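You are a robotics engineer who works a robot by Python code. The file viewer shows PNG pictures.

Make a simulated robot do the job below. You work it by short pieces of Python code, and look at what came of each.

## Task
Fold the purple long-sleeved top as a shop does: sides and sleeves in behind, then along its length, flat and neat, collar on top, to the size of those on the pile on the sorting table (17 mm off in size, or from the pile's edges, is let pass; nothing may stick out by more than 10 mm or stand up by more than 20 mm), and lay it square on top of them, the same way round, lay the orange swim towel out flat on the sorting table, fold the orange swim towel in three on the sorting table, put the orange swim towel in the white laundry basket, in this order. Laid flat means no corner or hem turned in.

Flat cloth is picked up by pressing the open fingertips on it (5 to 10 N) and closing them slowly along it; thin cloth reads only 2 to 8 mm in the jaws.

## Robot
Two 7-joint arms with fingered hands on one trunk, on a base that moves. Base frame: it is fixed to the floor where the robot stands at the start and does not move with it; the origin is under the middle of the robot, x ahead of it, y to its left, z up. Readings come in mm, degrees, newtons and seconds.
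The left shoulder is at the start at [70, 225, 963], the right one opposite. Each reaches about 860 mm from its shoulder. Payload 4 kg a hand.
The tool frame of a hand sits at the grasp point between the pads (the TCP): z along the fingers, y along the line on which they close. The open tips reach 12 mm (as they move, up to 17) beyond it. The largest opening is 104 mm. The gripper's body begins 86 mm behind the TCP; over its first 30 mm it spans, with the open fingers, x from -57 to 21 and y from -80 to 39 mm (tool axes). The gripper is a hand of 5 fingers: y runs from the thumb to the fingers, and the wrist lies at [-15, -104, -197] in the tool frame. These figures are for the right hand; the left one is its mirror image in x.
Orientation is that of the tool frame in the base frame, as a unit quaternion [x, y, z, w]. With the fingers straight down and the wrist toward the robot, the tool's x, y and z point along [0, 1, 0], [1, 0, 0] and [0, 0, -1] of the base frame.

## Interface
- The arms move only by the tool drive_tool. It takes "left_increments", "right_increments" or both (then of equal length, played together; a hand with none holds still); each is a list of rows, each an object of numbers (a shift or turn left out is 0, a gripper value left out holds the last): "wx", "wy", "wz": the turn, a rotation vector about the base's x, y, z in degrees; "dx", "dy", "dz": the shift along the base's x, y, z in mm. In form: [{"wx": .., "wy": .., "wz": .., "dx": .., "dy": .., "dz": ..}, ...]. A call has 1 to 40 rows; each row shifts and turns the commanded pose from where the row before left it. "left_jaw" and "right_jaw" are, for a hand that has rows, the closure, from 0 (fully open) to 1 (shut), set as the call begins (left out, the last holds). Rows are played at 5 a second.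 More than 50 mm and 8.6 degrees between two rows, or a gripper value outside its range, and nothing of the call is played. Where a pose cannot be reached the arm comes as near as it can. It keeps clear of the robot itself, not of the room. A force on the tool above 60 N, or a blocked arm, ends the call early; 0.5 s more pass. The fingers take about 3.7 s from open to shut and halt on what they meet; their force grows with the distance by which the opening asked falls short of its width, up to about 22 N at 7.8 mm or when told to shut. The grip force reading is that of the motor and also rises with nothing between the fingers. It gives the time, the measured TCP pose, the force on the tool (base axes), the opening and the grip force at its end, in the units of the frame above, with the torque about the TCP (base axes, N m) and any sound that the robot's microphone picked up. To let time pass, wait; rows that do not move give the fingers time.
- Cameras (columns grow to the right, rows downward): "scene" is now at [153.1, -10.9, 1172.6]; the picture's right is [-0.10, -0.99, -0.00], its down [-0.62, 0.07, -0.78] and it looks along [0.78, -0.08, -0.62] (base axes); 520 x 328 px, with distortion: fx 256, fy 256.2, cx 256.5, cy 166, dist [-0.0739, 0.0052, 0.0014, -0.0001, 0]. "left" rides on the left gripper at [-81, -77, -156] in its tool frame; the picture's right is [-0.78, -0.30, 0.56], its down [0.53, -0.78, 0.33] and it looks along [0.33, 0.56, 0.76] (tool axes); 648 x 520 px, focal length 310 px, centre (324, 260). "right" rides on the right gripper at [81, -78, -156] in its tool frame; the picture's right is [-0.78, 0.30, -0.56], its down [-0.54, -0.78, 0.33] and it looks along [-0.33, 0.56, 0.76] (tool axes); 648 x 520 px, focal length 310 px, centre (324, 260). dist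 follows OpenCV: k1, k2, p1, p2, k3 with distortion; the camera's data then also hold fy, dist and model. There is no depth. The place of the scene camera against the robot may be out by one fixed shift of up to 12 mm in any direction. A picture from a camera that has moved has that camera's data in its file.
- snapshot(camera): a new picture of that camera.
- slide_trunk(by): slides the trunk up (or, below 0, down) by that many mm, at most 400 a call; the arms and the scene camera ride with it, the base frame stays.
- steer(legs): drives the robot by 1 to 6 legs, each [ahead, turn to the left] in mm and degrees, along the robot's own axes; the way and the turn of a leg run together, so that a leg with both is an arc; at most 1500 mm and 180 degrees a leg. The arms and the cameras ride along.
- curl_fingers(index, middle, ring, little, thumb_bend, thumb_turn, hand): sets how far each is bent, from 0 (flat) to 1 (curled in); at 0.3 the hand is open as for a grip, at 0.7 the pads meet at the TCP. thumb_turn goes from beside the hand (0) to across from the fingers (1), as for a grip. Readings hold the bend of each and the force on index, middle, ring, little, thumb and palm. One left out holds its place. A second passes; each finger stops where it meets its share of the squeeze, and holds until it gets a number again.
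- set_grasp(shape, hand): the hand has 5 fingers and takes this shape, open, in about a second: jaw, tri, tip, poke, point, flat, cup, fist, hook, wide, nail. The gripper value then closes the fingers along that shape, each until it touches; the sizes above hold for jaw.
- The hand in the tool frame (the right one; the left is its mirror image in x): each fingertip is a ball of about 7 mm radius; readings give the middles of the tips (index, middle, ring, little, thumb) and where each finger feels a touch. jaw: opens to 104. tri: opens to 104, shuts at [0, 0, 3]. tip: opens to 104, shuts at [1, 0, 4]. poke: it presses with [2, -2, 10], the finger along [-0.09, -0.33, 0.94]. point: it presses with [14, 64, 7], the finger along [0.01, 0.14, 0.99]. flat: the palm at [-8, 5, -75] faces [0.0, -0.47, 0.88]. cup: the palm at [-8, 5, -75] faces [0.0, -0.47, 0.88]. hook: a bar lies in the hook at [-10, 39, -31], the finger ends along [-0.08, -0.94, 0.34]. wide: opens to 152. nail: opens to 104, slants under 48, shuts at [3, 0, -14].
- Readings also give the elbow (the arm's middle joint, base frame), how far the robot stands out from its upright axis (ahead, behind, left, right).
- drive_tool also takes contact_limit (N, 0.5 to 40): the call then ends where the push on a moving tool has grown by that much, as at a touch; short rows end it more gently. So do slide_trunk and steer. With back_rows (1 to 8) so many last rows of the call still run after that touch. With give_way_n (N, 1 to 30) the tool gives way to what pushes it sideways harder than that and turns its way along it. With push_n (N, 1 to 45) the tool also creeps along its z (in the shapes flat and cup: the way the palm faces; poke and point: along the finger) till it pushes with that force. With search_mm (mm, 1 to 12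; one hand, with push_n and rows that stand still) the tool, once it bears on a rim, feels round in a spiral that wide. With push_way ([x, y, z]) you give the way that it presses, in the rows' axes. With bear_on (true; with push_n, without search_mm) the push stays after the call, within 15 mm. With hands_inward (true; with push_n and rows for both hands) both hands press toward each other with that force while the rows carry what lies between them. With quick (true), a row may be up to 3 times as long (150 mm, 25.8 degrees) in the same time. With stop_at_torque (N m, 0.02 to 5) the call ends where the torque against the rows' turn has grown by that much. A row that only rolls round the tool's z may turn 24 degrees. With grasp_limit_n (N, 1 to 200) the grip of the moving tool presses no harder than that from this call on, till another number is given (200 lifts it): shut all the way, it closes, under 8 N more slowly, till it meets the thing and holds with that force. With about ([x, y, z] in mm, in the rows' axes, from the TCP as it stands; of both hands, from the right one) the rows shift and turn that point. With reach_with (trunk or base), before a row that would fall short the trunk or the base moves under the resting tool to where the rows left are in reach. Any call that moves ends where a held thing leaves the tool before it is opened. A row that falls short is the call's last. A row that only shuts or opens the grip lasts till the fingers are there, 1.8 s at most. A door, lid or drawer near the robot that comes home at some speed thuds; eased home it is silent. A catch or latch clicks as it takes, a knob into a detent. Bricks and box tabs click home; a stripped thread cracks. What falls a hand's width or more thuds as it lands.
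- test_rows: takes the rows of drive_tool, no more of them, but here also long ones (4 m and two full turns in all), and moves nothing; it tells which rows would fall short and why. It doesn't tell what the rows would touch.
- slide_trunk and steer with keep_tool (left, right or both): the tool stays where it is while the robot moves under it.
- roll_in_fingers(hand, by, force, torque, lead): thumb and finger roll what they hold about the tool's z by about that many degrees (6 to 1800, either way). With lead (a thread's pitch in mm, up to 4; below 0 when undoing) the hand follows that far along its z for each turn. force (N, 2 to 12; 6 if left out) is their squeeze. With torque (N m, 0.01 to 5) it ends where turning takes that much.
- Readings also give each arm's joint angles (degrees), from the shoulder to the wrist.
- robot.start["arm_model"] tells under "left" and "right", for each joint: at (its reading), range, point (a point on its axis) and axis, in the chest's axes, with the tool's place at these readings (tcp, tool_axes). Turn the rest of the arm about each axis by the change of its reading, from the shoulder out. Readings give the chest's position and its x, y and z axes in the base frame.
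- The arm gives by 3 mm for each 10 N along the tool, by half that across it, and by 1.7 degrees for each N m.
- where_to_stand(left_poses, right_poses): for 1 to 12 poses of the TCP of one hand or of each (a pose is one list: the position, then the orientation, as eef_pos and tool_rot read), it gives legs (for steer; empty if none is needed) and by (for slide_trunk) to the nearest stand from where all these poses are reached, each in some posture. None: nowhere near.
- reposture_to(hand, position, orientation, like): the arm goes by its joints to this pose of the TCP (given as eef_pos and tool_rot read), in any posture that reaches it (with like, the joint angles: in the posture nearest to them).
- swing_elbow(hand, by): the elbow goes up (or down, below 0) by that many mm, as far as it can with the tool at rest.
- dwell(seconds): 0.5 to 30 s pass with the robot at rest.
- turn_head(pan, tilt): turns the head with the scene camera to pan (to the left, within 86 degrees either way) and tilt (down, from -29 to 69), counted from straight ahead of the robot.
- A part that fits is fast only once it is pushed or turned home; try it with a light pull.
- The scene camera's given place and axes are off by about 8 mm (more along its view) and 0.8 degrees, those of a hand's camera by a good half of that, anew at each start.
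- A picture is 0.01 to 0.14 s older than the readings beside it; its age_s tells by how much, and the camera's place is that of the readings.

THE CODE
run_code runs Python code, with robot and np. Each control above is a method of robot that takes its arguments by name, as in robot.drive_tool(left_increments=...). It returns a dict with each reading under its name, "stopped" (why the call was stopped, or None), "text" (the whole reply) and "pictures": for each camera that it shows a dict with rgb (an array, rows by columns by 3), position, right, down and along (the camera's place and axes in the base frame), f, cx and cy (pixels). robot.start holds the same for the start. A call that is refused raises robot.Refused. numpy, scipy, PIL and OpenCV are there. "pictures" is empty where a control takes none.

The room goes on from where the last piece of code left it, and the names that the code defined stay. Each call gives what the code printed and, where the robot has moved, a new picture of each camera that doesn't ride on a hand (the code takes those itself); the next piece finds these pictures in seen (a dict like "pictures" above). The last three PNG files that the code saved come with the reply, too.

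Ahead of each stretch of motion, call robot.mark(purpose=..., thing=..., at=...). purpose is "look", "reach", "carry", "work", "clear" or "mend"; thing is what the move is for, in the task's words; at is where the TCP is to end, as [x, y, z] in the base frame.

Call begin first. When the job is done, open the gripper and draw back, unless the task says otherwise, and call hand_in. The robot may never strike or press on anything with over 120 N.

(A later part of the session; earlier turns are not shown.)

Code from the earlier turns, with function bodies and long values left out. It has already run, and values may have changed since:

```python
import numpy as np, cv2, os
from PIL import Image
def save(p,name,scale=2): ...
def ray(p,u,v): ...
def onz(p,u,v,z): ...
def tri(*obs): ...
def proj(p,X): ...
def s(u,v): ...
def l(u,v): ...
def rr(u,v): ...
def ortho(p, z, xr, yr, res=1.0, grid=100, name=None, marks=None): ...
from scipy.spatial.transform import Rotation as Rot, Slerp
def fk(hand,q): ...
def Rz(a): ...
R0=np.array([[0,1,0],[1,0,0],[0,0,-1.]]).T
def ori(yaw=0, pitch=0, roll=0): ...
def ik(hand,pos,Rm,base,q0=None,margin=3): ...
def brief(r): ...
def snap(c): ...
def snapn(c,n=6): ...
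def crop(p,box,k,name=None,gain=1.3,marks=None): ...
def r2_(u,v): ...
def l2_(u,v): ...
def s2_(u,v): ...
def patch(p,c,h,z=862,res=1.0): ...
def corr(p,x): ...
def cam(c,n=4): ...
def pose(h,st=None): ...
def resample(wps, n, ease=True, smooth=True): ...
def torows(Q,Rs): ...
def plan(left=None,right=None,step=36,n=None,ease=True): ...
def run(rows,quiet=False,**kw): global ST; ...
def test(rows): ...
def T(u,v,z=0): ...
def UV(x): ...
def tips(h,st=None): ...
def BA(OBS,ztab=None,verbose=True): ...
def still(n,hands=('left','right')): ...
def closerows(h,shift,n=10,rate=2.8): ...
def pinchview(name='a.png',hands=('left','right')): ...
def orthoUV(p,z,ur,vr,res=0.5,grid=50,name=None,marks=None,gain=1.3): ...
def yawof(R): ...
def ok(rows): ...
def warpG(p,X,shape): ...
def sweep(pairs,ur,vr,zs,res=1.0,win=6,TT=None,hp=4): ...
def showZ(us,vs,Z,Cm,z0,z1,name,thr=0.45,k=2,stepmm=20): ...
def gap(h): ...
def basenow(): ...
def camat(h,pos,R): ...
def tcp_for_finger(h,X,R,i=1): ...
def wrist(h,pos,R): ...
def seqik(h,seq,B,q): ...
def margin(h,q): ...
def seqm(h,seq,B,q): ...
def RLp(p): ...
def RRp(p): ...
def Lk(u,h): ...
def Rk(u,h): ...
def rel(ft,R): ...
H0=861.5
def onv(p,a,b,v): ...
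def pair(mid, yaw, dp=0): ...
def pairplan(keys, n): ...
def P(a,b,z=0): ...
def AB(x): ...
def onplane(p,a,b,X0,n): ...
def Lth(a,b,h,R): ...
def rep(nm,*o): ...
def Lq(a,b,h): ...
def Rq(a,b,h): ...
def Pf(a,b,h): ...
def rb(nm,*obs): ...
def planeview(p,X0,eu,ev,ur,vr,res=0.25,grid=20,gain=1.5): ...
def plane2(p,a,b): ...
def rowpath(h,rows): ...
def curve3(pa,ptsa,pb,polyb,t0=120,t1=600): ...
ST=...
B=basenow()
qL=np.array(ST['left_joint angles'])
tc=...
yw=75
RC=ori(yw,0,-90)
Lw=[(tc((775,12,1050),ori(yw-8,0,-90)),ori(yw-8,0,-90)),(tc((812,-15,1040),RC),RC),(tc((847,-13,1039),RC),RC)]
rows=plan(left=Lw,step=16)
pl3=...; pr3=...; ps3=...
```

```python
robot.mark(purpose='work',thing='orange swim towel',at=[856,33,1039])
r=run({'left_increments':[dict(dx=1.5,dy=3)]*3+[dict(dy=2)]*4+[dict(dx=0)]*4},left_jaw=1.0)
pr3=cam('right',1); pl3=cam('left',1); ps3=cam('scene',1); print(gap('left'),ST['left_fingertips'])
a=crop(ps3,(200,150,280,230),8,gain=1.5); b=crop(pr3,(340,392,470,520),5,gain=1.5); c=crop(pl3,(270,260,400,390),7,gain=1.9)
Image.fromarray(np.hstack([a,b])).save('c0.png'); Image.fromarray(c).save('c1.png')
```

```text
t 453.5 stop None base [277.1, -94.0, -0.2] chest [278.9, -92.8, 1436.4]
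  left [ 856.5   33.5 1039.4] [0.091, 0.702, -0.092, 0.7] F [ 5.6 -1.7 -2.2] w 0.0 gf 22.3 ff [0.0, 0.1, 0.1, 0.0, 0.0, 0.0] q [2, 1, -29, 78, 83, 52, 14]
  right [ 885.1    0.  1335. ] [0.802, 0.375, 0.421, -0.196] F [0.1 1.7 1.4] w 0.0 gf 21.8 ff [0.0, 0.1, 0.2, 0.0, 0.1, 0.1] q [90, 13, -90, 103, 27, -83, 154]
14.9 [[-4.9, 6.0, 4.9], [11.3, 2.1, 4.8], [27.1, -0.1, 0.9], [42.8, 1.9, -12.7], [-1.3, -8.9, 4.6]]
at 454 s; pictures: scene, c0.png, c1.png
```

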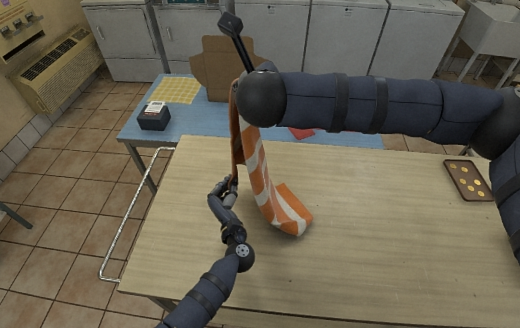

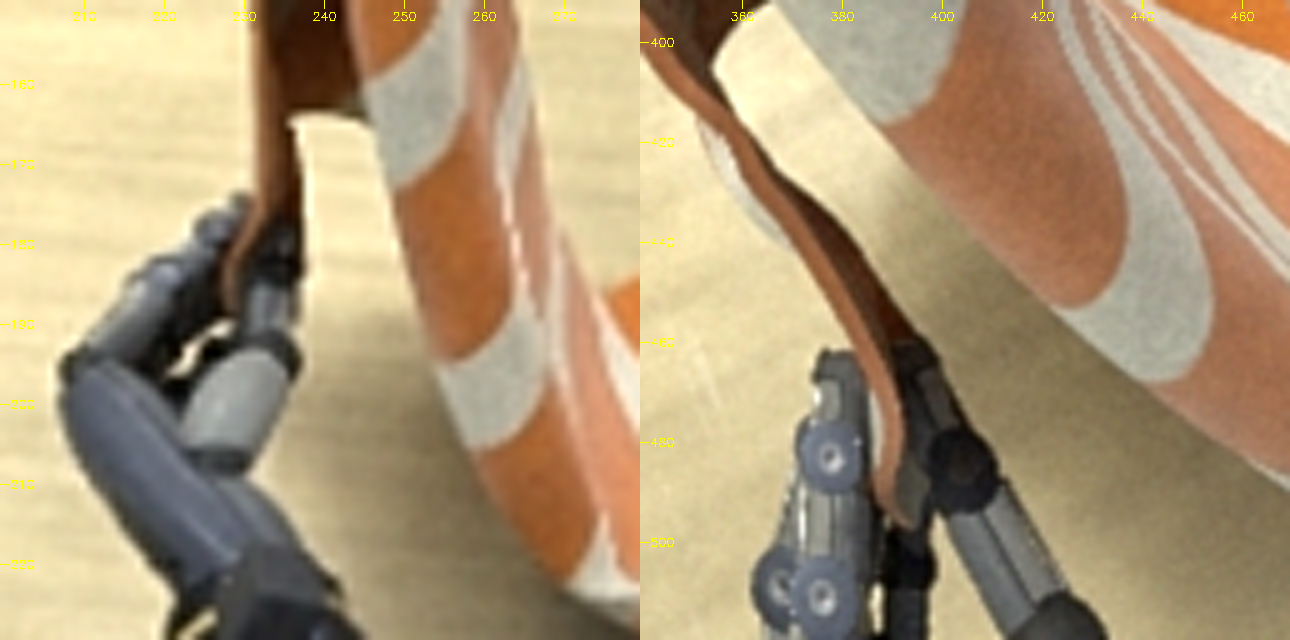

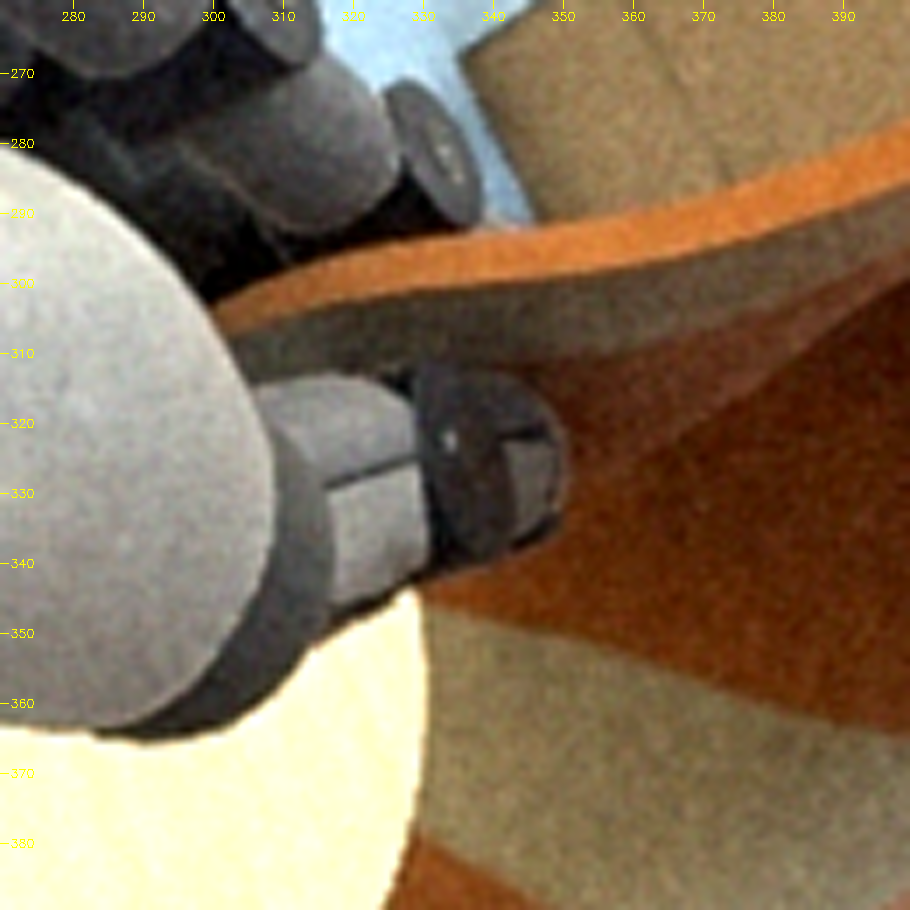

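```python
B=basenow(); qL=np.array(ST['left_joint angles']); qR=np.array(ST['right_joint angles'])
RL1=ori(10,40,-20); RR1=ori(-15,25,65)
Lw=[((865,95,1120),ori(50,10,-70)),((910,90,1270),ori(25,25,-40)),((990,43,1425),RL1)]
Rw=[((885,-60,1355),ori(-35,5,57)),((915,-160,1400),ori(-25,15,60)),((990,-249,1425),RR1)]
rows=plan(left=Lw,right=Rw,n=24)
a=rowpath('left',rows); b=rowpath('right',rows)
print([int(np.linalg.norm(x[0]-y[0])) for x,y in zip(a,b)]); print(ok(rows))
RL2=ori(10,25,-25); RR2=ori(-10,25,42)
Ls=[((1110,43,1400),RL1),((850,43,1140),ori(10,35,-22)),((593,43,897),RL2)]
Rs=[((1110,-249,1400),RR1),((850,-249,1140),ori(-12,25,55)),((593,-249,897),RR2)]
print(seqm('left',[(i,p_,R_) for i,(p_,R_) in enumerate(Lw+Ls)],B,qL)); print(seqm('right',[(i,p_,R_) for i,(p_,R_) in enumerate(Rw+Rs)],B,qR))
print(ok(plan(left=Lw+Ls,right=Rw+Rs,n=40)))
```

```text
[298, 298, 299, 300, 302, 304, 306, 308, 308, 308, 306, 304, 302, 301, 300, 301, 300, 299, 297, 295, 294, 292, 292, 292]
left hand would fall short: row 13, 14, 15, 16, 17, 18, 19, 20, 21, 22, 23, 24 (row 13: joint 5 at its end (1 is at the shoulder); short by 9.0 mm and 2.0 degrees; another posture of the arm reaches the last pose; with reach_with the robot looks for a place from which the rows are in reach)
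left fingertips at the last pose, as now bent (base frame): [[997.0, 35.0, 1427.0], [995.0, 53.0, 1419.0], [
False
[(0, 0, 26, 107, -29), (1, 50, 3, 114, -9), (2, 102, 3, 96, -17), (3, 64, 3, 60, -5), (4, 0, 3, 116, -35), (5, 0, 3, 102, -18)]
[(0, 0, 23, 112, 149), (1, 0, 30, 113, 136), (2, 0, 41, 90, 131), (3, 0, 37, 48, 135), (4, 0, 39, 105, 126), (5, 17, 3, 96, 168)]
left hand would fall short: row 11, 12, 13, 14, 15, 16, 17, 18, 19, 20, 21, 22, 23, 24, 25, 26, 27 (row 11: joint 5 at its end (1 is at the shoulder); short by 12.0 mm and 2.0 degrees; another posture of the arm reaches the last pose; with reach_with the robot looks for a place from which the rows are in reach)
left fingertips at the last pose, as now bent (base frame): [[601.0, 35.0, 898.0], [597
False
at 454 s; pictures: scene
```

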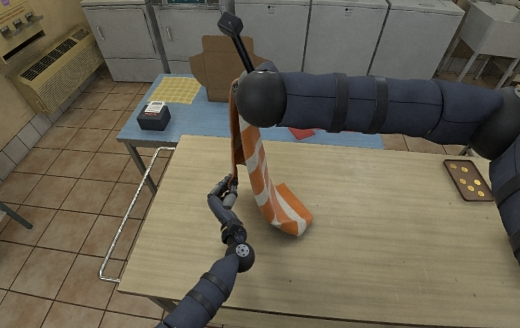

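```python
def fkw(h,q,B):
    p_,R_,_=fk(h,np.array(q,float)); return Rz(B[2])@p_+np.array([B[0],B[1],B[3]]),Rz(B[2])@R_
def ypr(R_):
    e=Rot.from_matrix(R_@R0.T).as_euler('ZYX',degrees=True); return np.round([e[0],-e[1],e[2]])
p_,R_=fkw('left',qL,B); print(np.round(p_),ypr(R_))
RL1=ori(10,30,-35)
for q0 in ([80,50,-70,100,70,-50,50],[60,30,-45,100,50,-60,70]):
    qT,e,ea=ik('left',(990,43,1425),RL1,B,np.array(q0,float)); print(np.round(qT),e,ea)
    for t_ in (.15,.3,.45,.6,.8): 
        q=qL+(qT-qL)*t_; p_,R_=fkw('left',q,B); print(t_,np.round(q),np.round(p_),ypr(R_))
```

```text
[ 857.   34. 1039.] [ 75.  -0. -90.]
[ 79.  43. -61.  96.  41. -47.  72.] 0.0008663814058736274 0.0003426271587201492
0.15 [ 13.   7. -34.  80.  76.  37.  23.] [ 917.  -26. 1152.] [  56.    8. -101.]
0.3 [ 25.  14. -39.  83.  70.  22.  32.] [ 938.  -78. 1240.] [  38.   20. -101.]
0.45 [ 36.  20. -44.  86.  64.   7.  40.] [ 941. -110. 1295.] [ 20.  28. -90.]
0.6 [ 48.  26. -48.  88.  58.  -8.  49.] [ 947. -111. 1327.] [  6.  32. -73.]
0.8 [ 63.  35. -55.  92.  49. -28.  60.] [ 968.  -61. 1364.] [ -0.  30. -51.]
[ 67.  37. -44.  96.  38. -55.  60.] 0.00022421526177859502 4.0799691124385166e-05
0.15 [ 11.   6. -31.  80.  76.  36.  21.] [ 917.  -15. 1141.] [ 57.   8. -99.]
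0.3 [ 21.  12. -34.  83.  69.  20.  28.] [ 943.  -59. 1223.] [ 40.  19. -99.]
0.45 [ 31.  17. -36.  86.  63.   4.  35.] [ 952.  -86. 1280.] [ 25.  27. -89.]
0.6 [ 41.  22. -38.  88.  56. -12.  42.] [ 960.  -89. 1319.] [ 11.  31. -74.]
0.8 [ 54.  30. -41.  92.  47. -33.  51.] [ 977.  -46. 1362.] [  3.  31. -52.]
at 454 s; pictures: none, as the robot has not moved
```

```python
RL2=ori(10,25,-30); RR2=ori(-10,20,38)
Rw=[((885,-60,1355),ori(-35,5,57)),((915,-150,1400),ori(-25,15,60)),((950,-215,1420),ori(-20,20,62)),((990,-247,1425),RR1)]
Ls=[((1110,45,1400),RL1),((850,45,1140),ori(10,28,-32)),((593,45,897),RL2)]
Rs=[((1110,-247,1400),RR1),((850,-247,1140),ori(-12,25,55)),((593,-247,897),RR2)]
for nm,o1,o2,o3 in [('a',ori(40,5,-90),ori(10,15,-80),ori(5,25,-60)),('b',ori(40,0,-85),ori(10,5,-70),ori(5,15,-50)),('c',ori(40,10,-98),ori(10,25,-90),ori(5,30,-60)),('d',ori(45,-5,-75),ori(20,0,-55),ori(10,15,-40))]:
    Lw=[((870,70,1110),o1),((905,75,1230),o2),((945,60,1350),o3),((990,45,1425),RL1)]
    rows=plan(left=Lw,right=Rw,n=24); a=rowpath('left',rows); b=rowpath('right',rows)
    print(nm,[int(np.linalg.norm(x[0]-y[0])) for x,y in zip(a,b)][::2]); print(robot.test_rows(**rows)['text'].split('\n')[0][:260])
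```

```text
a [299, 299, 299, 298, 297, 290, 282, 271, 268, 275, 283, 289]
every row is in reach
b [298, 298, 299, 299, 300, 297, 292, 285, 277, 279, 285, 290]
every row is in reach
c [299, 300, 299, 298, 296, 287, 278, 272, 271, 277, 284, 289]
every row is in reach
d [298, 299, 300, 301, 304, 304, 301, 298, 292, 288, 289, 291]
left hand would fall short: row 17, 18, 20 (row 17: joint 3, 5 at its end (1 is at the shoulder); short by 30.0 mm and 5.0 degrees; another posture of the arm reaches the last pose; with reach_with the robot looks for a place from which the rows are in reach)
at 454 s; pictures: scene
```

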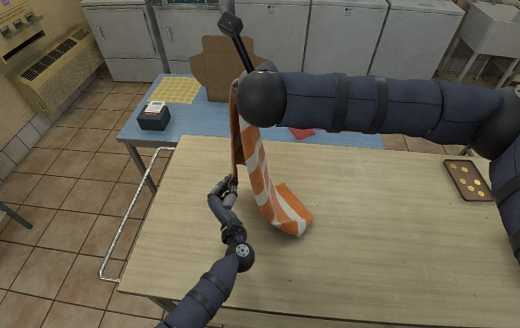

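```python
Lw=[((870,66,1112),ori(40,5,-90)),((905,75,1230),ori(10,15,-80)),((945,62,1350),ori(5,25,-60)),((990,45,1425),RL1)]
rows=plan(left=Lw,right=Rw,n=24)
robot.mark(purpose='work',thing='orange swim towel',at=[990,45,1425])
if ok(rows):
    run(rows); print(gap('left'),gap('right'))
    ps3=cam('scene',1); save(ps3,'s.png',2); pinchview('a.png')
```

```text
t 459.6 stop None base [277.1, -94.0, -0.2] chest [279.0, -92.8, 1433.6]
  left [ 990.2   45.2 1425.1] [0.654, 0.653, 0.002, 0.383] F [ 2.1 -0.6 -1. ] w 0.0 gf 22.1 ff [0.1, 0.1, 0.0, 0.0, 0.1, 0.0] q [107, 47, -101, 96, 41, -33, 96]
  right [ 990.4 -247.4 1424.9] [0.584, 0.594, 0.526, -0.171] F [0.  3.7 1.6] w 0.0 gf 21.9 ff [0.0, 0.1, 0.1, 0.0, 0.1, 0.0] q [94, 52, -94, 90, 23, -7, 124]
13.9 10.6
at 460 s; pictures: scene, s.png, a.png
```

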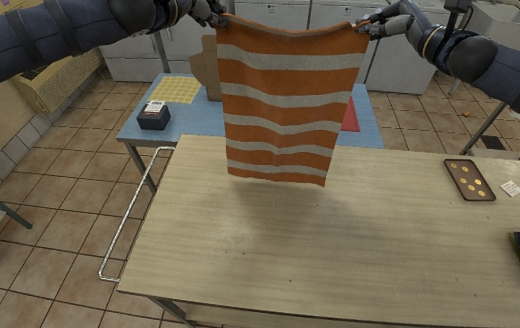

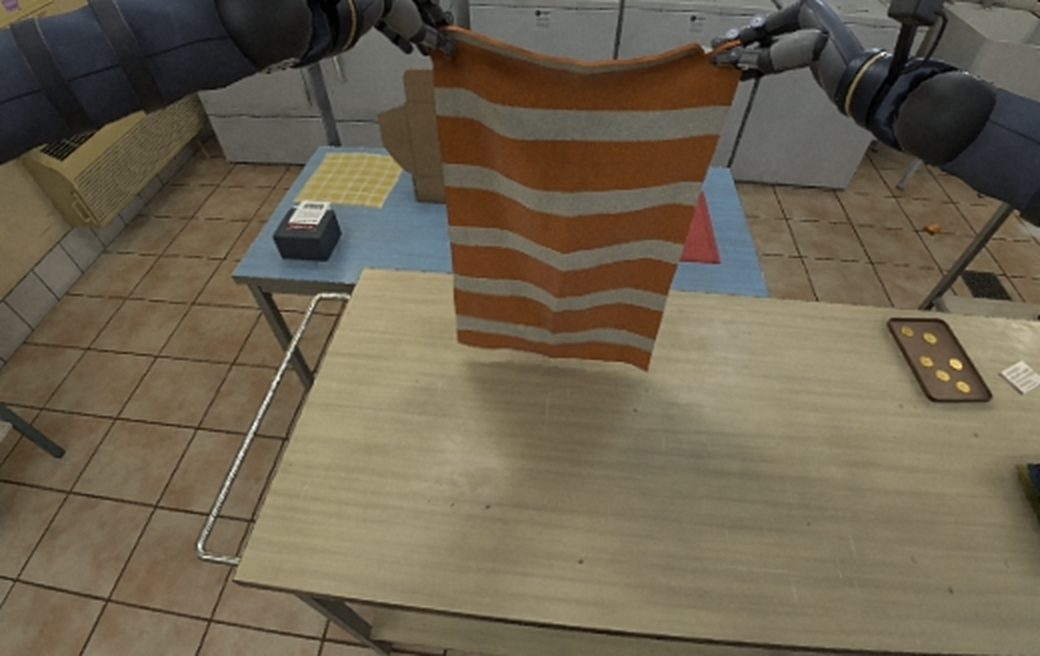

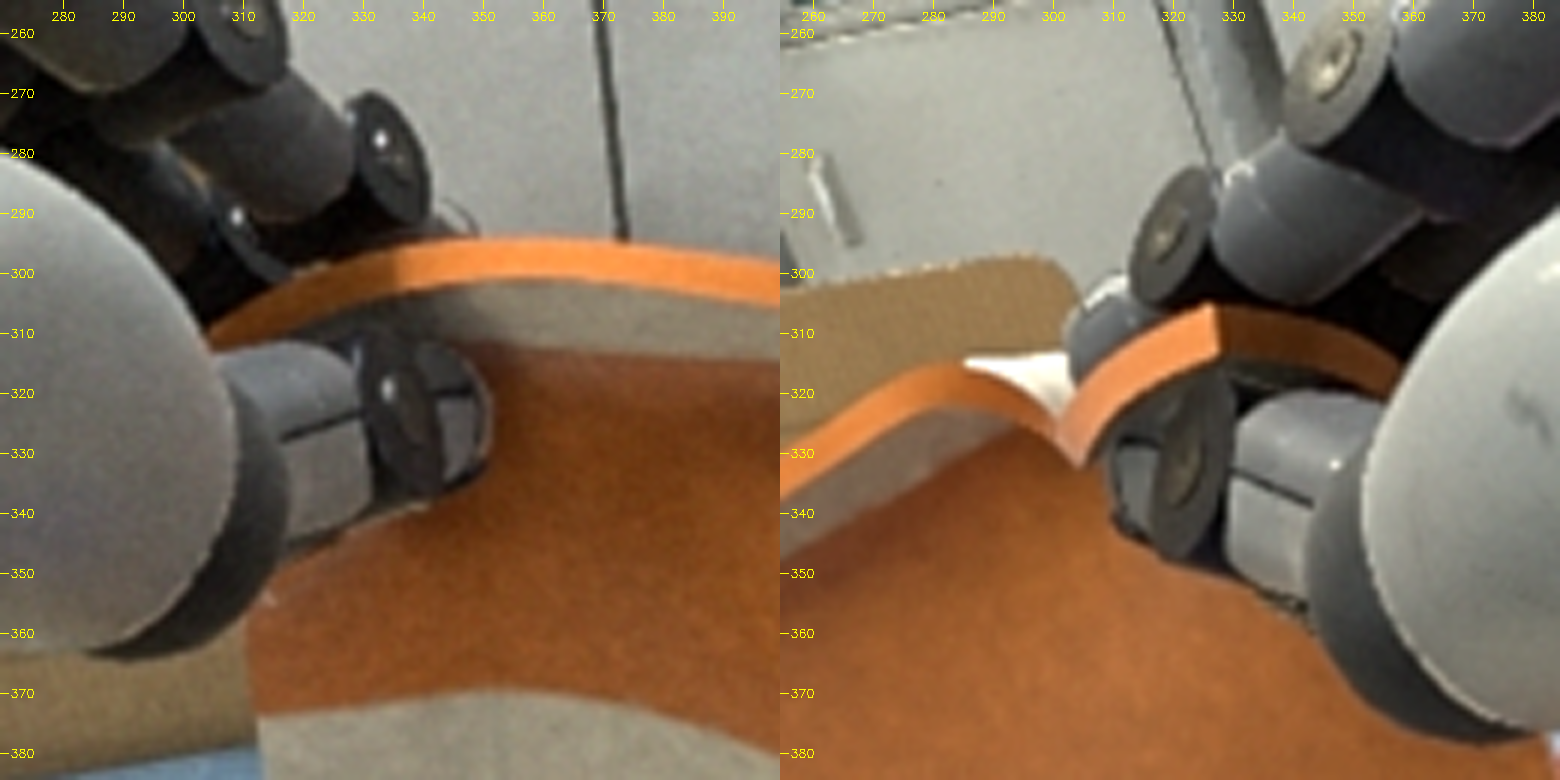

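```python
pr3=cam('right',2); pl3=cam('left',2); ps3=cam('scene',2)
crop(ps3,(190,0,400,210),5,'c0.png',gain=1.4); save(pl3,'l.png',1.5 if False else 2); save(pr3,'r.png',2)
```

```text
at 464 s; pictures: c0.png, l.png, r.png
```

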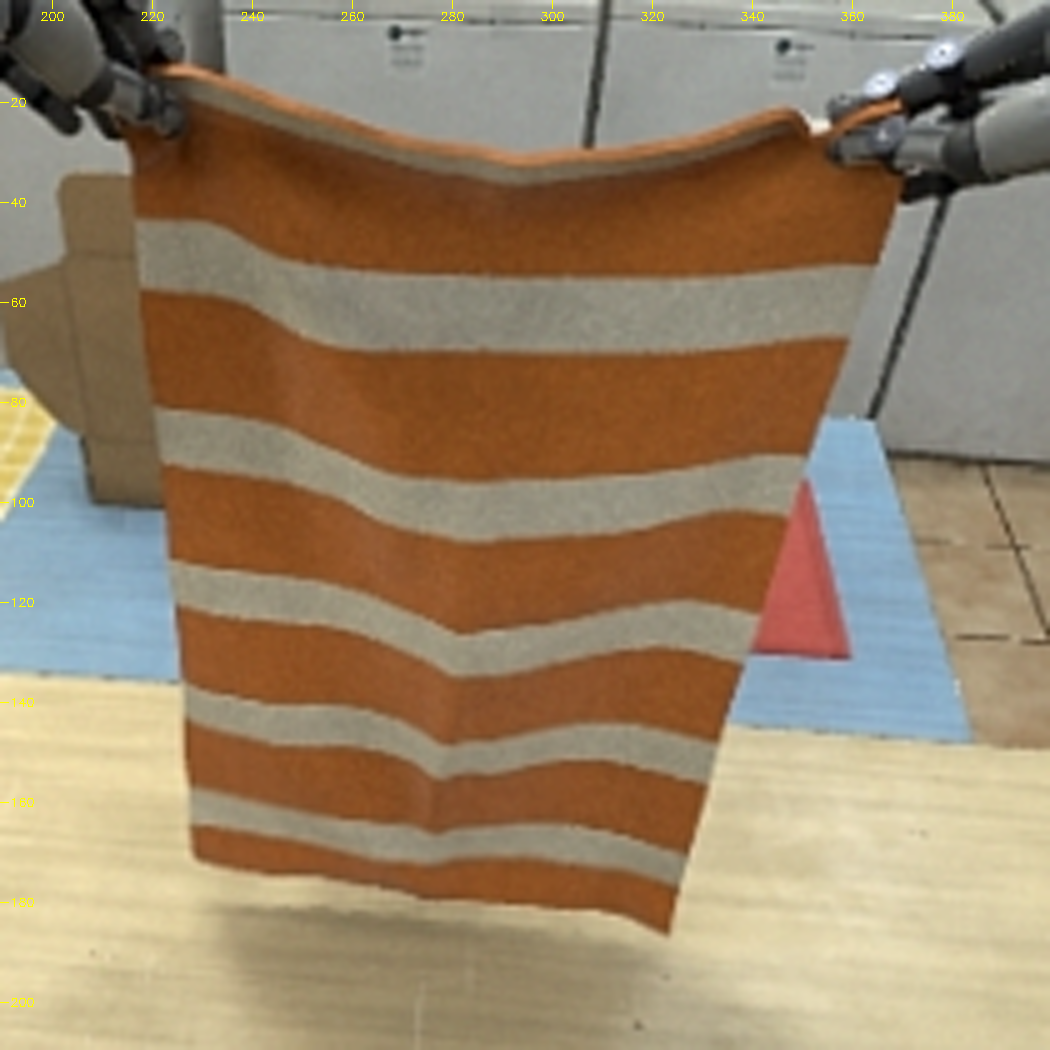

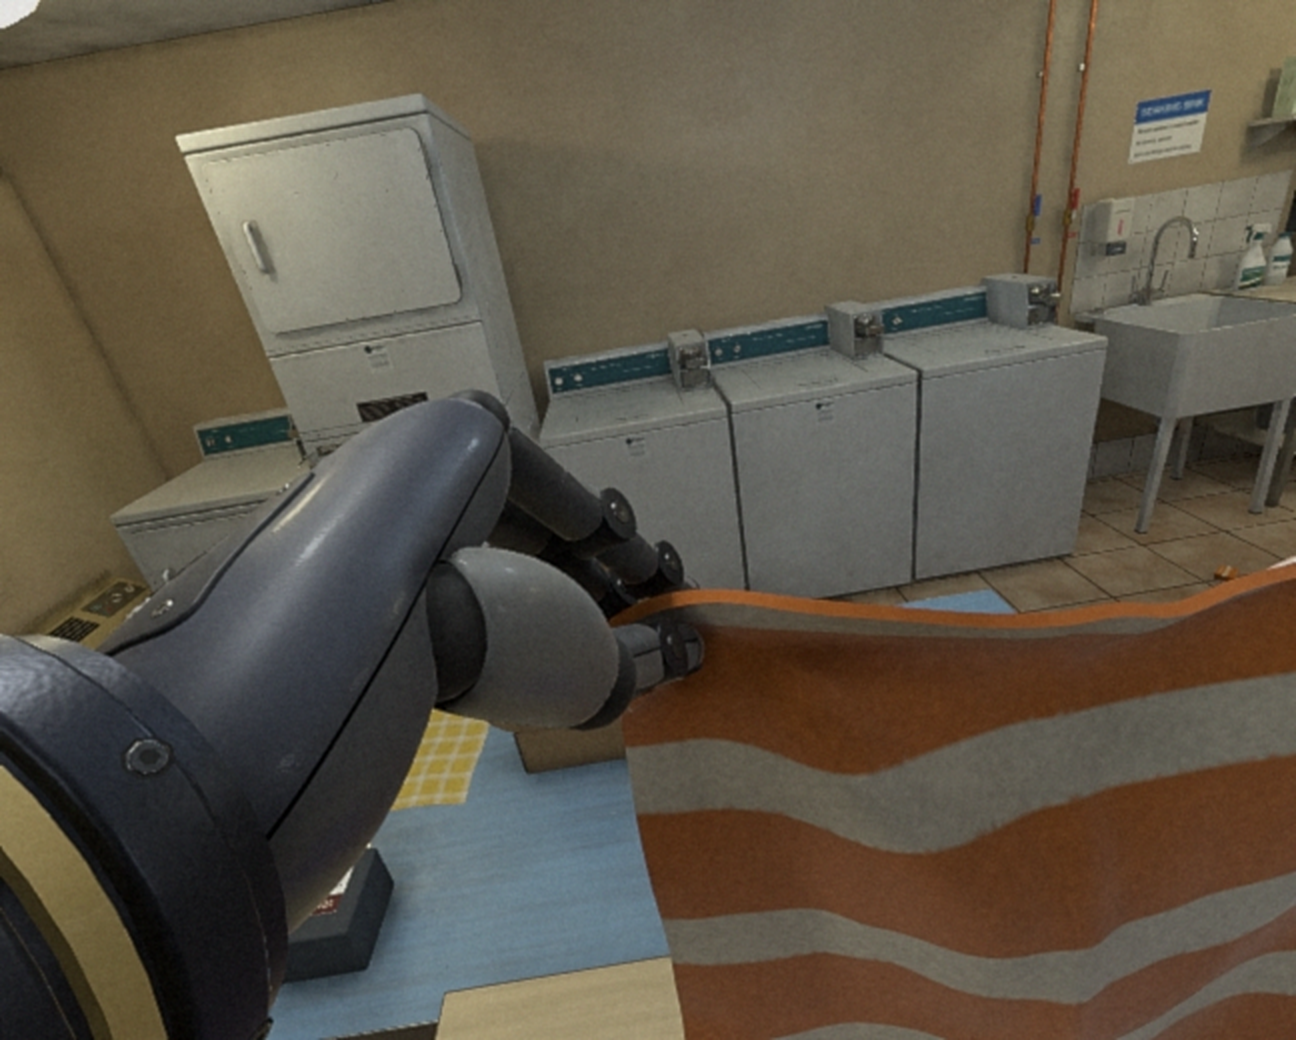

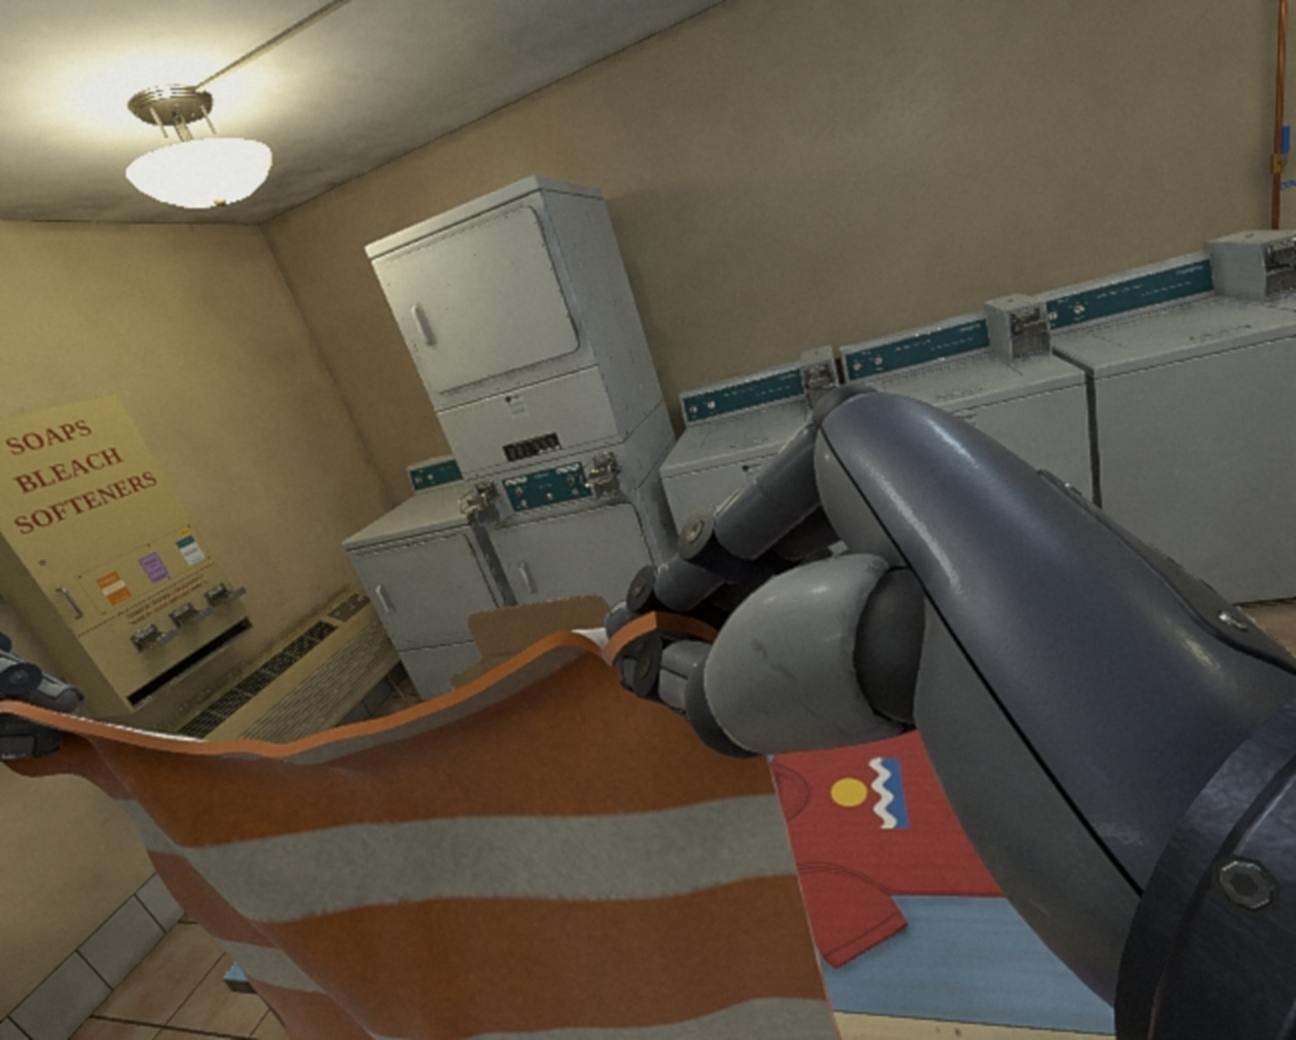

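```python
rb('L w1 top',(ps3,217,44),(pl3,313,372.5)); rb('L w1 bot',(ps3,218,58),(pl3,319,406.5)); rb('L w2 top',(ps3,220.5,81.5),(pl3,332,459.5)); rb('L w2 bot',(ps3,222,92.5),(pl3,336,483))
rb('R w1 top',(ps3,365,53),(pr3,388,397)); rb('R w1 bot',(ps3,359.5,67),(pr3,397,437)); rb('R w2 top',(ps3,350.5,91),(pr3,413,499))
for nm,(u,v) in dict(BL=(228.5,171.5),BR=(323.5,186.5),Lw5=(227.5,157.5),Lw4=(226,137),Lw3=(223.5,112),Rw3=(341.5,123),Rw4=(333,148),Rw5=(327,170.5)).items():
    print(nm,[np.round(onplane(ps3,u,v,np.array([x_,0,0.]),np.array([1.,0,0]))).tolist() for x_ in (970,990,1010)])
```

```text
L w1 top [1000.   66. 1367.] [0.5, 1.5]
L w1 bot [ 999.   67. 1332.] [0.5, 1.5]
L w2 top [ 996.   67. 1269.] [0.6, 2.0]
L w2 bot [ 996.   67. 1235.] [0.3, 0.9]
R w1 top [ 984. -272. 1367.] [0.6, 2.3]
R w1 bot [ 984. -270. 1332.] [0.7, 2.8]
R w2 top [ 986. -267. 1264.] [0.7, 3.0]
BL [[970.0, 74.0, 925.0], [990.0, 79.0, 900.0], [1010.0, 85.0, 874.0]]
BR [[970.0, -270.0, 874.0], [990.0, -277.0, 847.0], [1010.0, -283.0, 820.0]]
Lw5 [[970.0, 70.0, 1000.0], [990.0, 76.0, 977.0], [1010.0, 81.0, 954.0]]
Lw4 [[970.0, 66.0, 1094.0], [990.0, 72.0, 1074.0], [1010.0, 77.0, 1055.0]]
Lw3 [[970.0, 64.0, 1189.0], [990.0, 69.0, 1173.0], [1010.0, 75.0, 1157.0]]
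Rw3 [[970.0, -262.0, 1174.0], [990.0, -268.0, 1157.0], [1010.0, -275.0, 1141.0]]
Rw4 [[970.0, -260.0, 1075.0], [990.0, -267.0, 1054.0], [1010.0, -273.0, 1034.0]]
Rw5 [[970.0, -264.0, 966.0], [990.0, -270.0, 942.0], [1010.0, -277.0, 918.0]]
at 464 s; pictures: none, as the robot has not moved
```

```python
RLf=ori(10,35,-35); RRf=ori(-22,33,65)
RL2=ori(10,22,-30); RR2=ori(-10,18,38)
A1=plan(left=[((1152,49,1420),RLf)],right=[((1152,-251,1420),RRf)],n=8)
def plan_from(st,left,right,n,ease=True):
    return {h+'_increments':torows(*resample([st[h]]+[(np.array(p_,float),R_) for p_,R_ in w],n,ease)[:2]) for h,w in (('left',left),('right',right))}
st={'left':(np.array([1152,49,1420.]),RLf),'right':(np.array([1152,-251,1420.]),RRf)}
Ls=[((1085,49,1350),RLf),((850,49,1120),ori(10,30,-32)),((660,49,935),RL2),((613,49,897),RL2)]
Rs=[((1082,-251,1350),RRf),((846,-251,1120),ori(-15,27,55)),((655,-251,935),RR2),((608,-251,897),RR2)]
A2=plan_from(st,Ls,Rs,28)
rows={k:A1[k]+A2[k] for k in A1}
print(len(rows['left_increments']),ok(rows))
for h,(p_,R_) in (('left',Ls[-1]),('right',Rs[-1])):
    sg=-1 if h=='left' else 1
    pts=np.array([[0,-12,3],[6,2,4],[-11,2,4],[-28,0,0],[-43,2,-12],[-43,57,-19],[-28,60,0],[-11,59,4],[0,-60,2],[0,-68,-60],[-58,-40,-80],[81,-78,-156],[-15,-104,-197]],float)*np.array([sg,1,1])
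    print(h,np.round((p_+pts@R_.T)[:,2]-H0))
```

```text
36 True
left [ 29.  36.  28.  23.  26.  52.  45.  49.  11.  58.  58. 169. 148.]
right [ 30.  37.  27.  19.  20.  42.  38.  44.  15.  59.  49. 176. 142.]
at 464 s; pictures: scene
```

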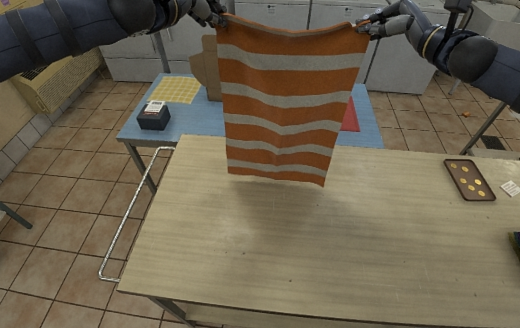

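```python
A2=plan_from(st,Ls[:3],Rs[:3],26)
rows={k:A1[k]+A2[k] for k in A1}
robot.mark(purpose='carry',thing='orange swim towel',at=[660,49,935])
if ok(rows):
    run(rows); print(gap('left'),gap('right'))
    ps3=cam('scene',3); save(ps3,'s.png',2); ortho(ps3,H0+4,(520,1240),(-420,220),res=0.8,grid=50,name='o.png');
```

```text
t 471.5 stop None base [277.1, -94.0, -0.2] chest [279.0, -92.9, 1436.5]
  left [659.8  48.7 934.3] [0.647, 0.695, -0.022, 0.311] F [ 1.9 -1.3 -1.5] w 0.0 gf 21.8 ff [0.0, 0.0, 0.0, 0.0, 0.0, 0.0] q [10, 51, -78, 107, -60, -49, 139]
  right [ 655.  -250.4  935. ] [0.682, 0.64, 0.342, -0.095] F [2.3 2.  1.7] w 0.0 gf 22.0 ff [0.0, 0.1, 0.1, 0.0, 0.0, 0.0] q [-27, 30, -20, 105, -28, -5, 86]
13.9 9.6
at 472 s; pictures: scene, s.png, o.png
```

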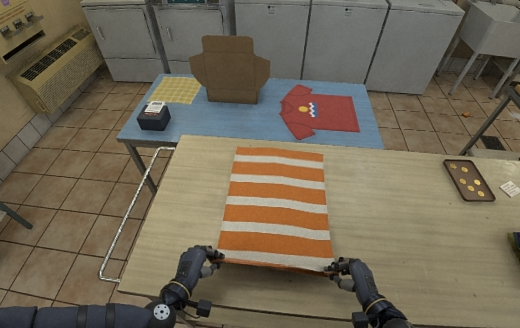

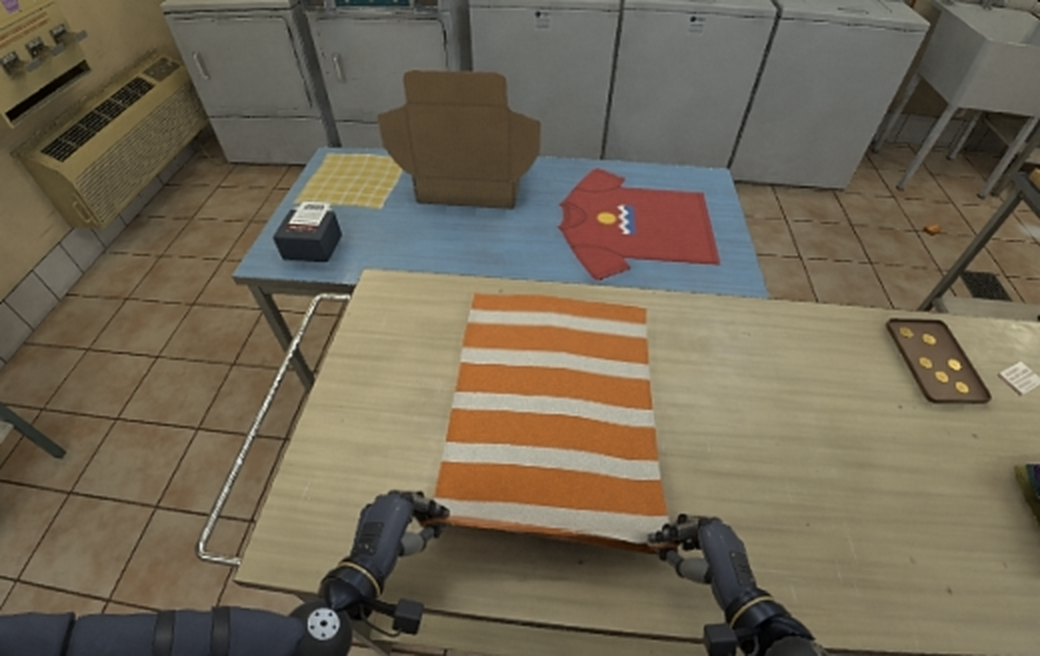

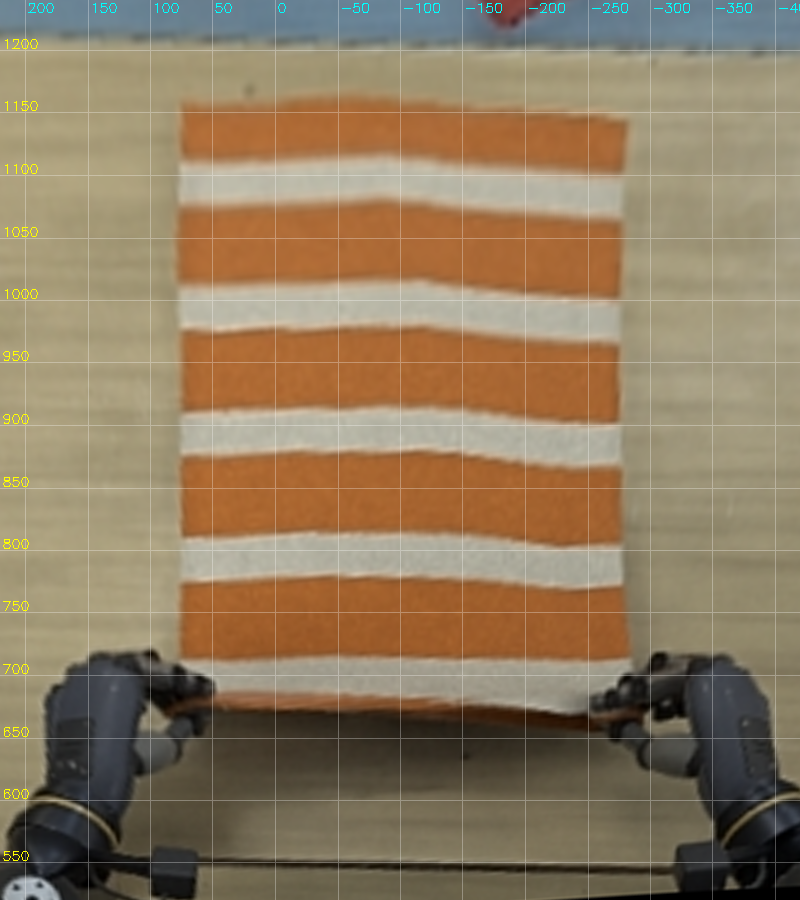

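```python
rows=plan(left=[((630,49,905),RL2),((603,49,893),RL2)],right=[((625,-251,905),RR2),((597,-251,893),RR2)],n=7)
robot.mark(purpose='carry',thing='orange swim towel',at=[603,49,893])
if ok(rows):
    run(rows); print(gap('left'),gap('right'))
    ps3=cam('scene',3); ortho(ps3,H0+4,(520,1240),(-420,220),res=0.8,grid=50,name='o.png'); pinchview('a.png')
```

```text
t 473.5 stop None base [277.2, -94.0, -0.2] chest [278.8, -93.0, 1436.7]
  left [603.5  49.8 893.5] [0.647, 0.695, -0.022, 0.312] F [ 2.2 -2.9 -0.7] w 0.0 gf 22.1 ff [0.1, 0.0, 0.1, 0.0, 0.0, 0.1] q [4, 48, -81, 101, -72, -53, 148]
  right [ 597.1 -251.2  893.4] [0.684, 0.638, 0.34, -0.092] F [0.7 2.9 2.4] w 0.0 gf 21.6 ff [0.0, 0.0, 0.1, 0.1, 0.0, 0.0] q [-36, 20, -12, 99, -37, 8, 84]
13.9 9.6
at 473 s; pictures: scene, o.png, a.png
```

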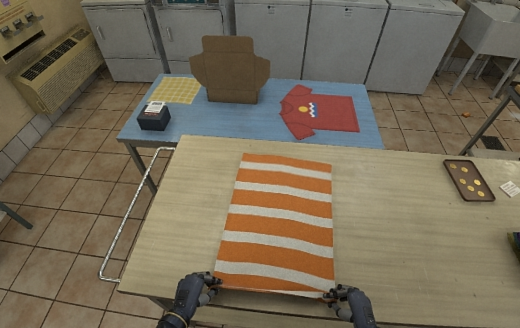

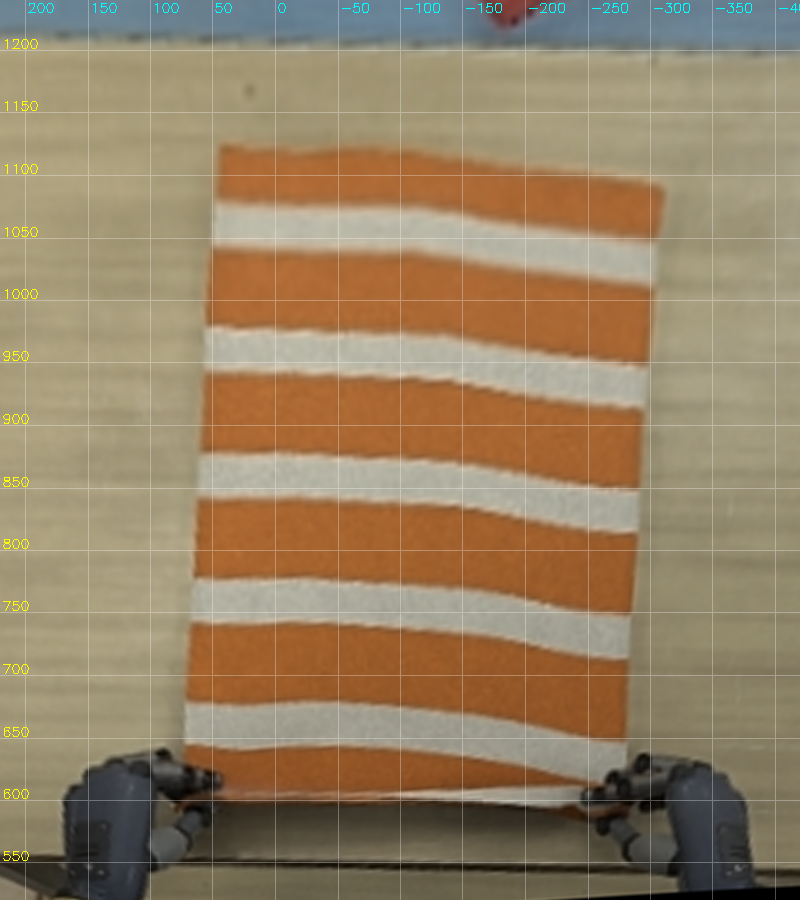

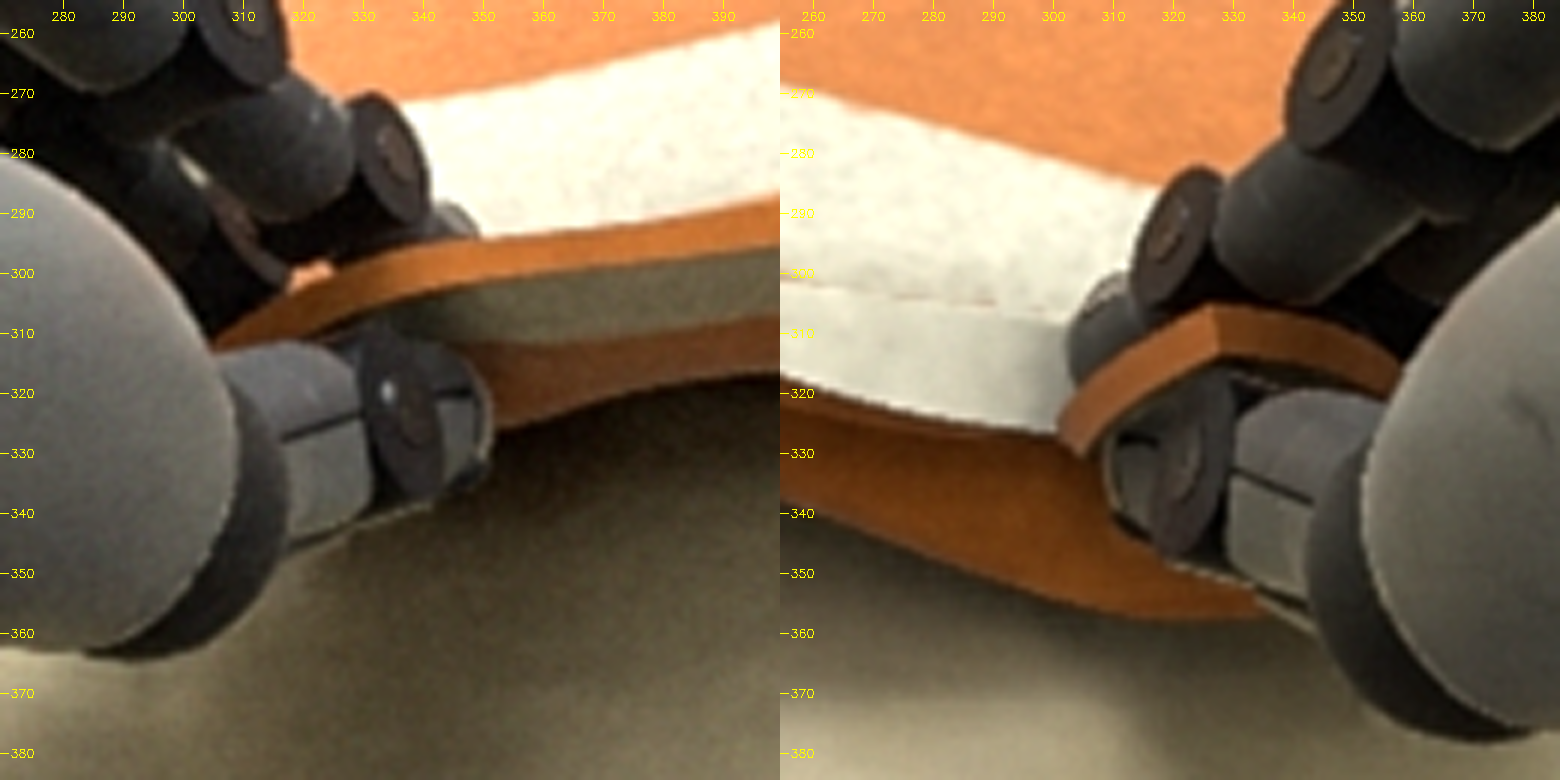

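```python
robot.mark(purpose='clear',thing='orange swim towel',at=[640,110,980])
r=run({'left_increments':[dict(dx=0)]*3+[dict(dy=6),dict(dy=12),dict(dy=16),dict(dy=16,dz=6)],'right_increments':[dict(dx=0)]*3+[dict(dy=-6),dict(dy=-12),dict(dy=-16),dict(dy=-16,dz=6)]},left_jaw=0.62,right_jaw=0.62,quiet=True)
rows=plan(left=[((620,115,935),RL2),((660,115,990),ori(8,18,-25))],right=[((615,-317,935),RR2),((655,-317,990),ori(-8,15,28))],n=5)
if ok(rows): run(rows)
ps3=cam('scene',3); ortho(ps3,H0+4,(500,1240),(-420,220),res=0.8,grid=50,name='o.png');
```

```text
t 478.4 stop None base [277.1, -94.0, -0.2] chest [278.3, -92.7, 1437.0]
  left [660.5 115.8 989.9] [0.657, 0.706, -0.026, 0.265] F [ 1.6 -2.3  0.7] w 38.2 gf 0.0 ff [0.0, 0.1, 0.0, 0.0, 0.0, 0.1] q [14, 67, -77, 120, -47, -46, 133]
  right [ 655.4 -316.9  989.3] [0.706, 0.654, 0.265, -0.065] F [1.3 1.4 1. ] w 39.2 gf 0.0 ff [0.0, 0.0, 0.0, 0.0, 0.0, 0.1] q [-27, 53, -23, 119, -23, -22, 96]
at 478 s; pictures: scene, o.png
```

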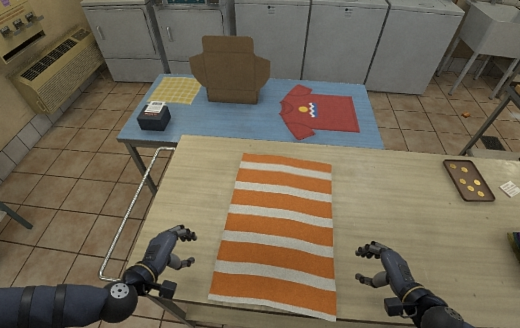

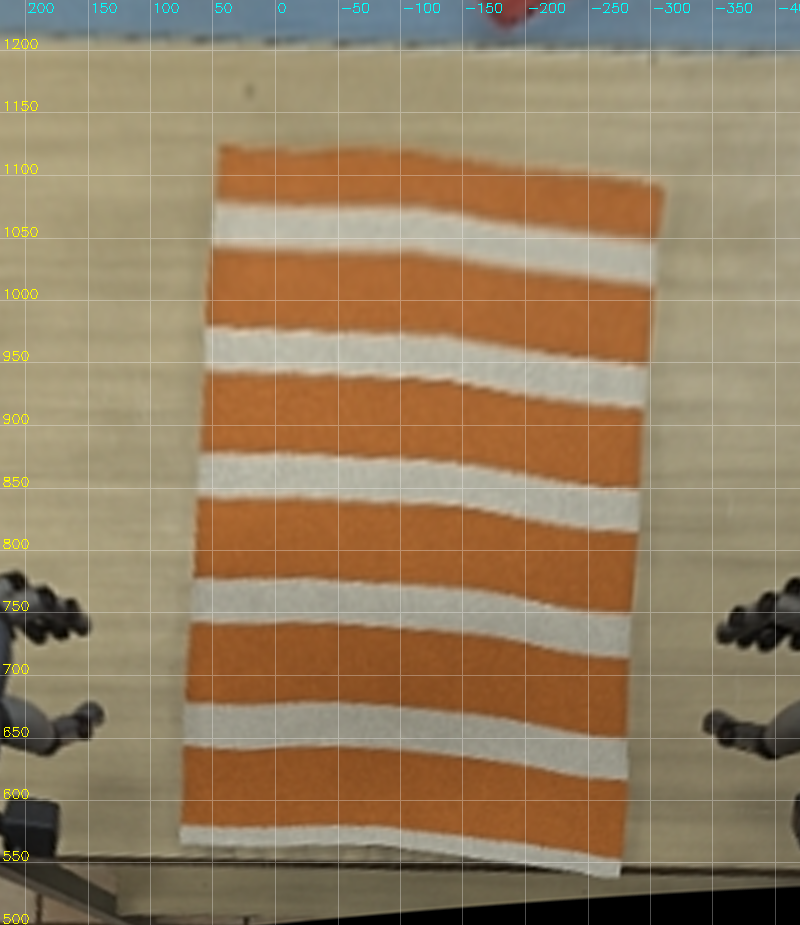

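```python
pl3=cam('left',4); pr3=cam('right',4)
print(np.round(pl3['position']),np.round(pr3['position']))
ortho(pr3,H0+4,(500,900),(-400,100),res=0.5,grid=50,name='o.png'); ortho(pl3,H0+4,(500,900),(-300,200),res=0.5,grid=50,name='o2.png')
crop(ps3,(190,270,360,328),7,'c0.png');
```

```text
[ 530.   94. 1135.] [ 538. -301. 1135.]
at 478 s; pictures: o.png, o2.png, c0.png
```

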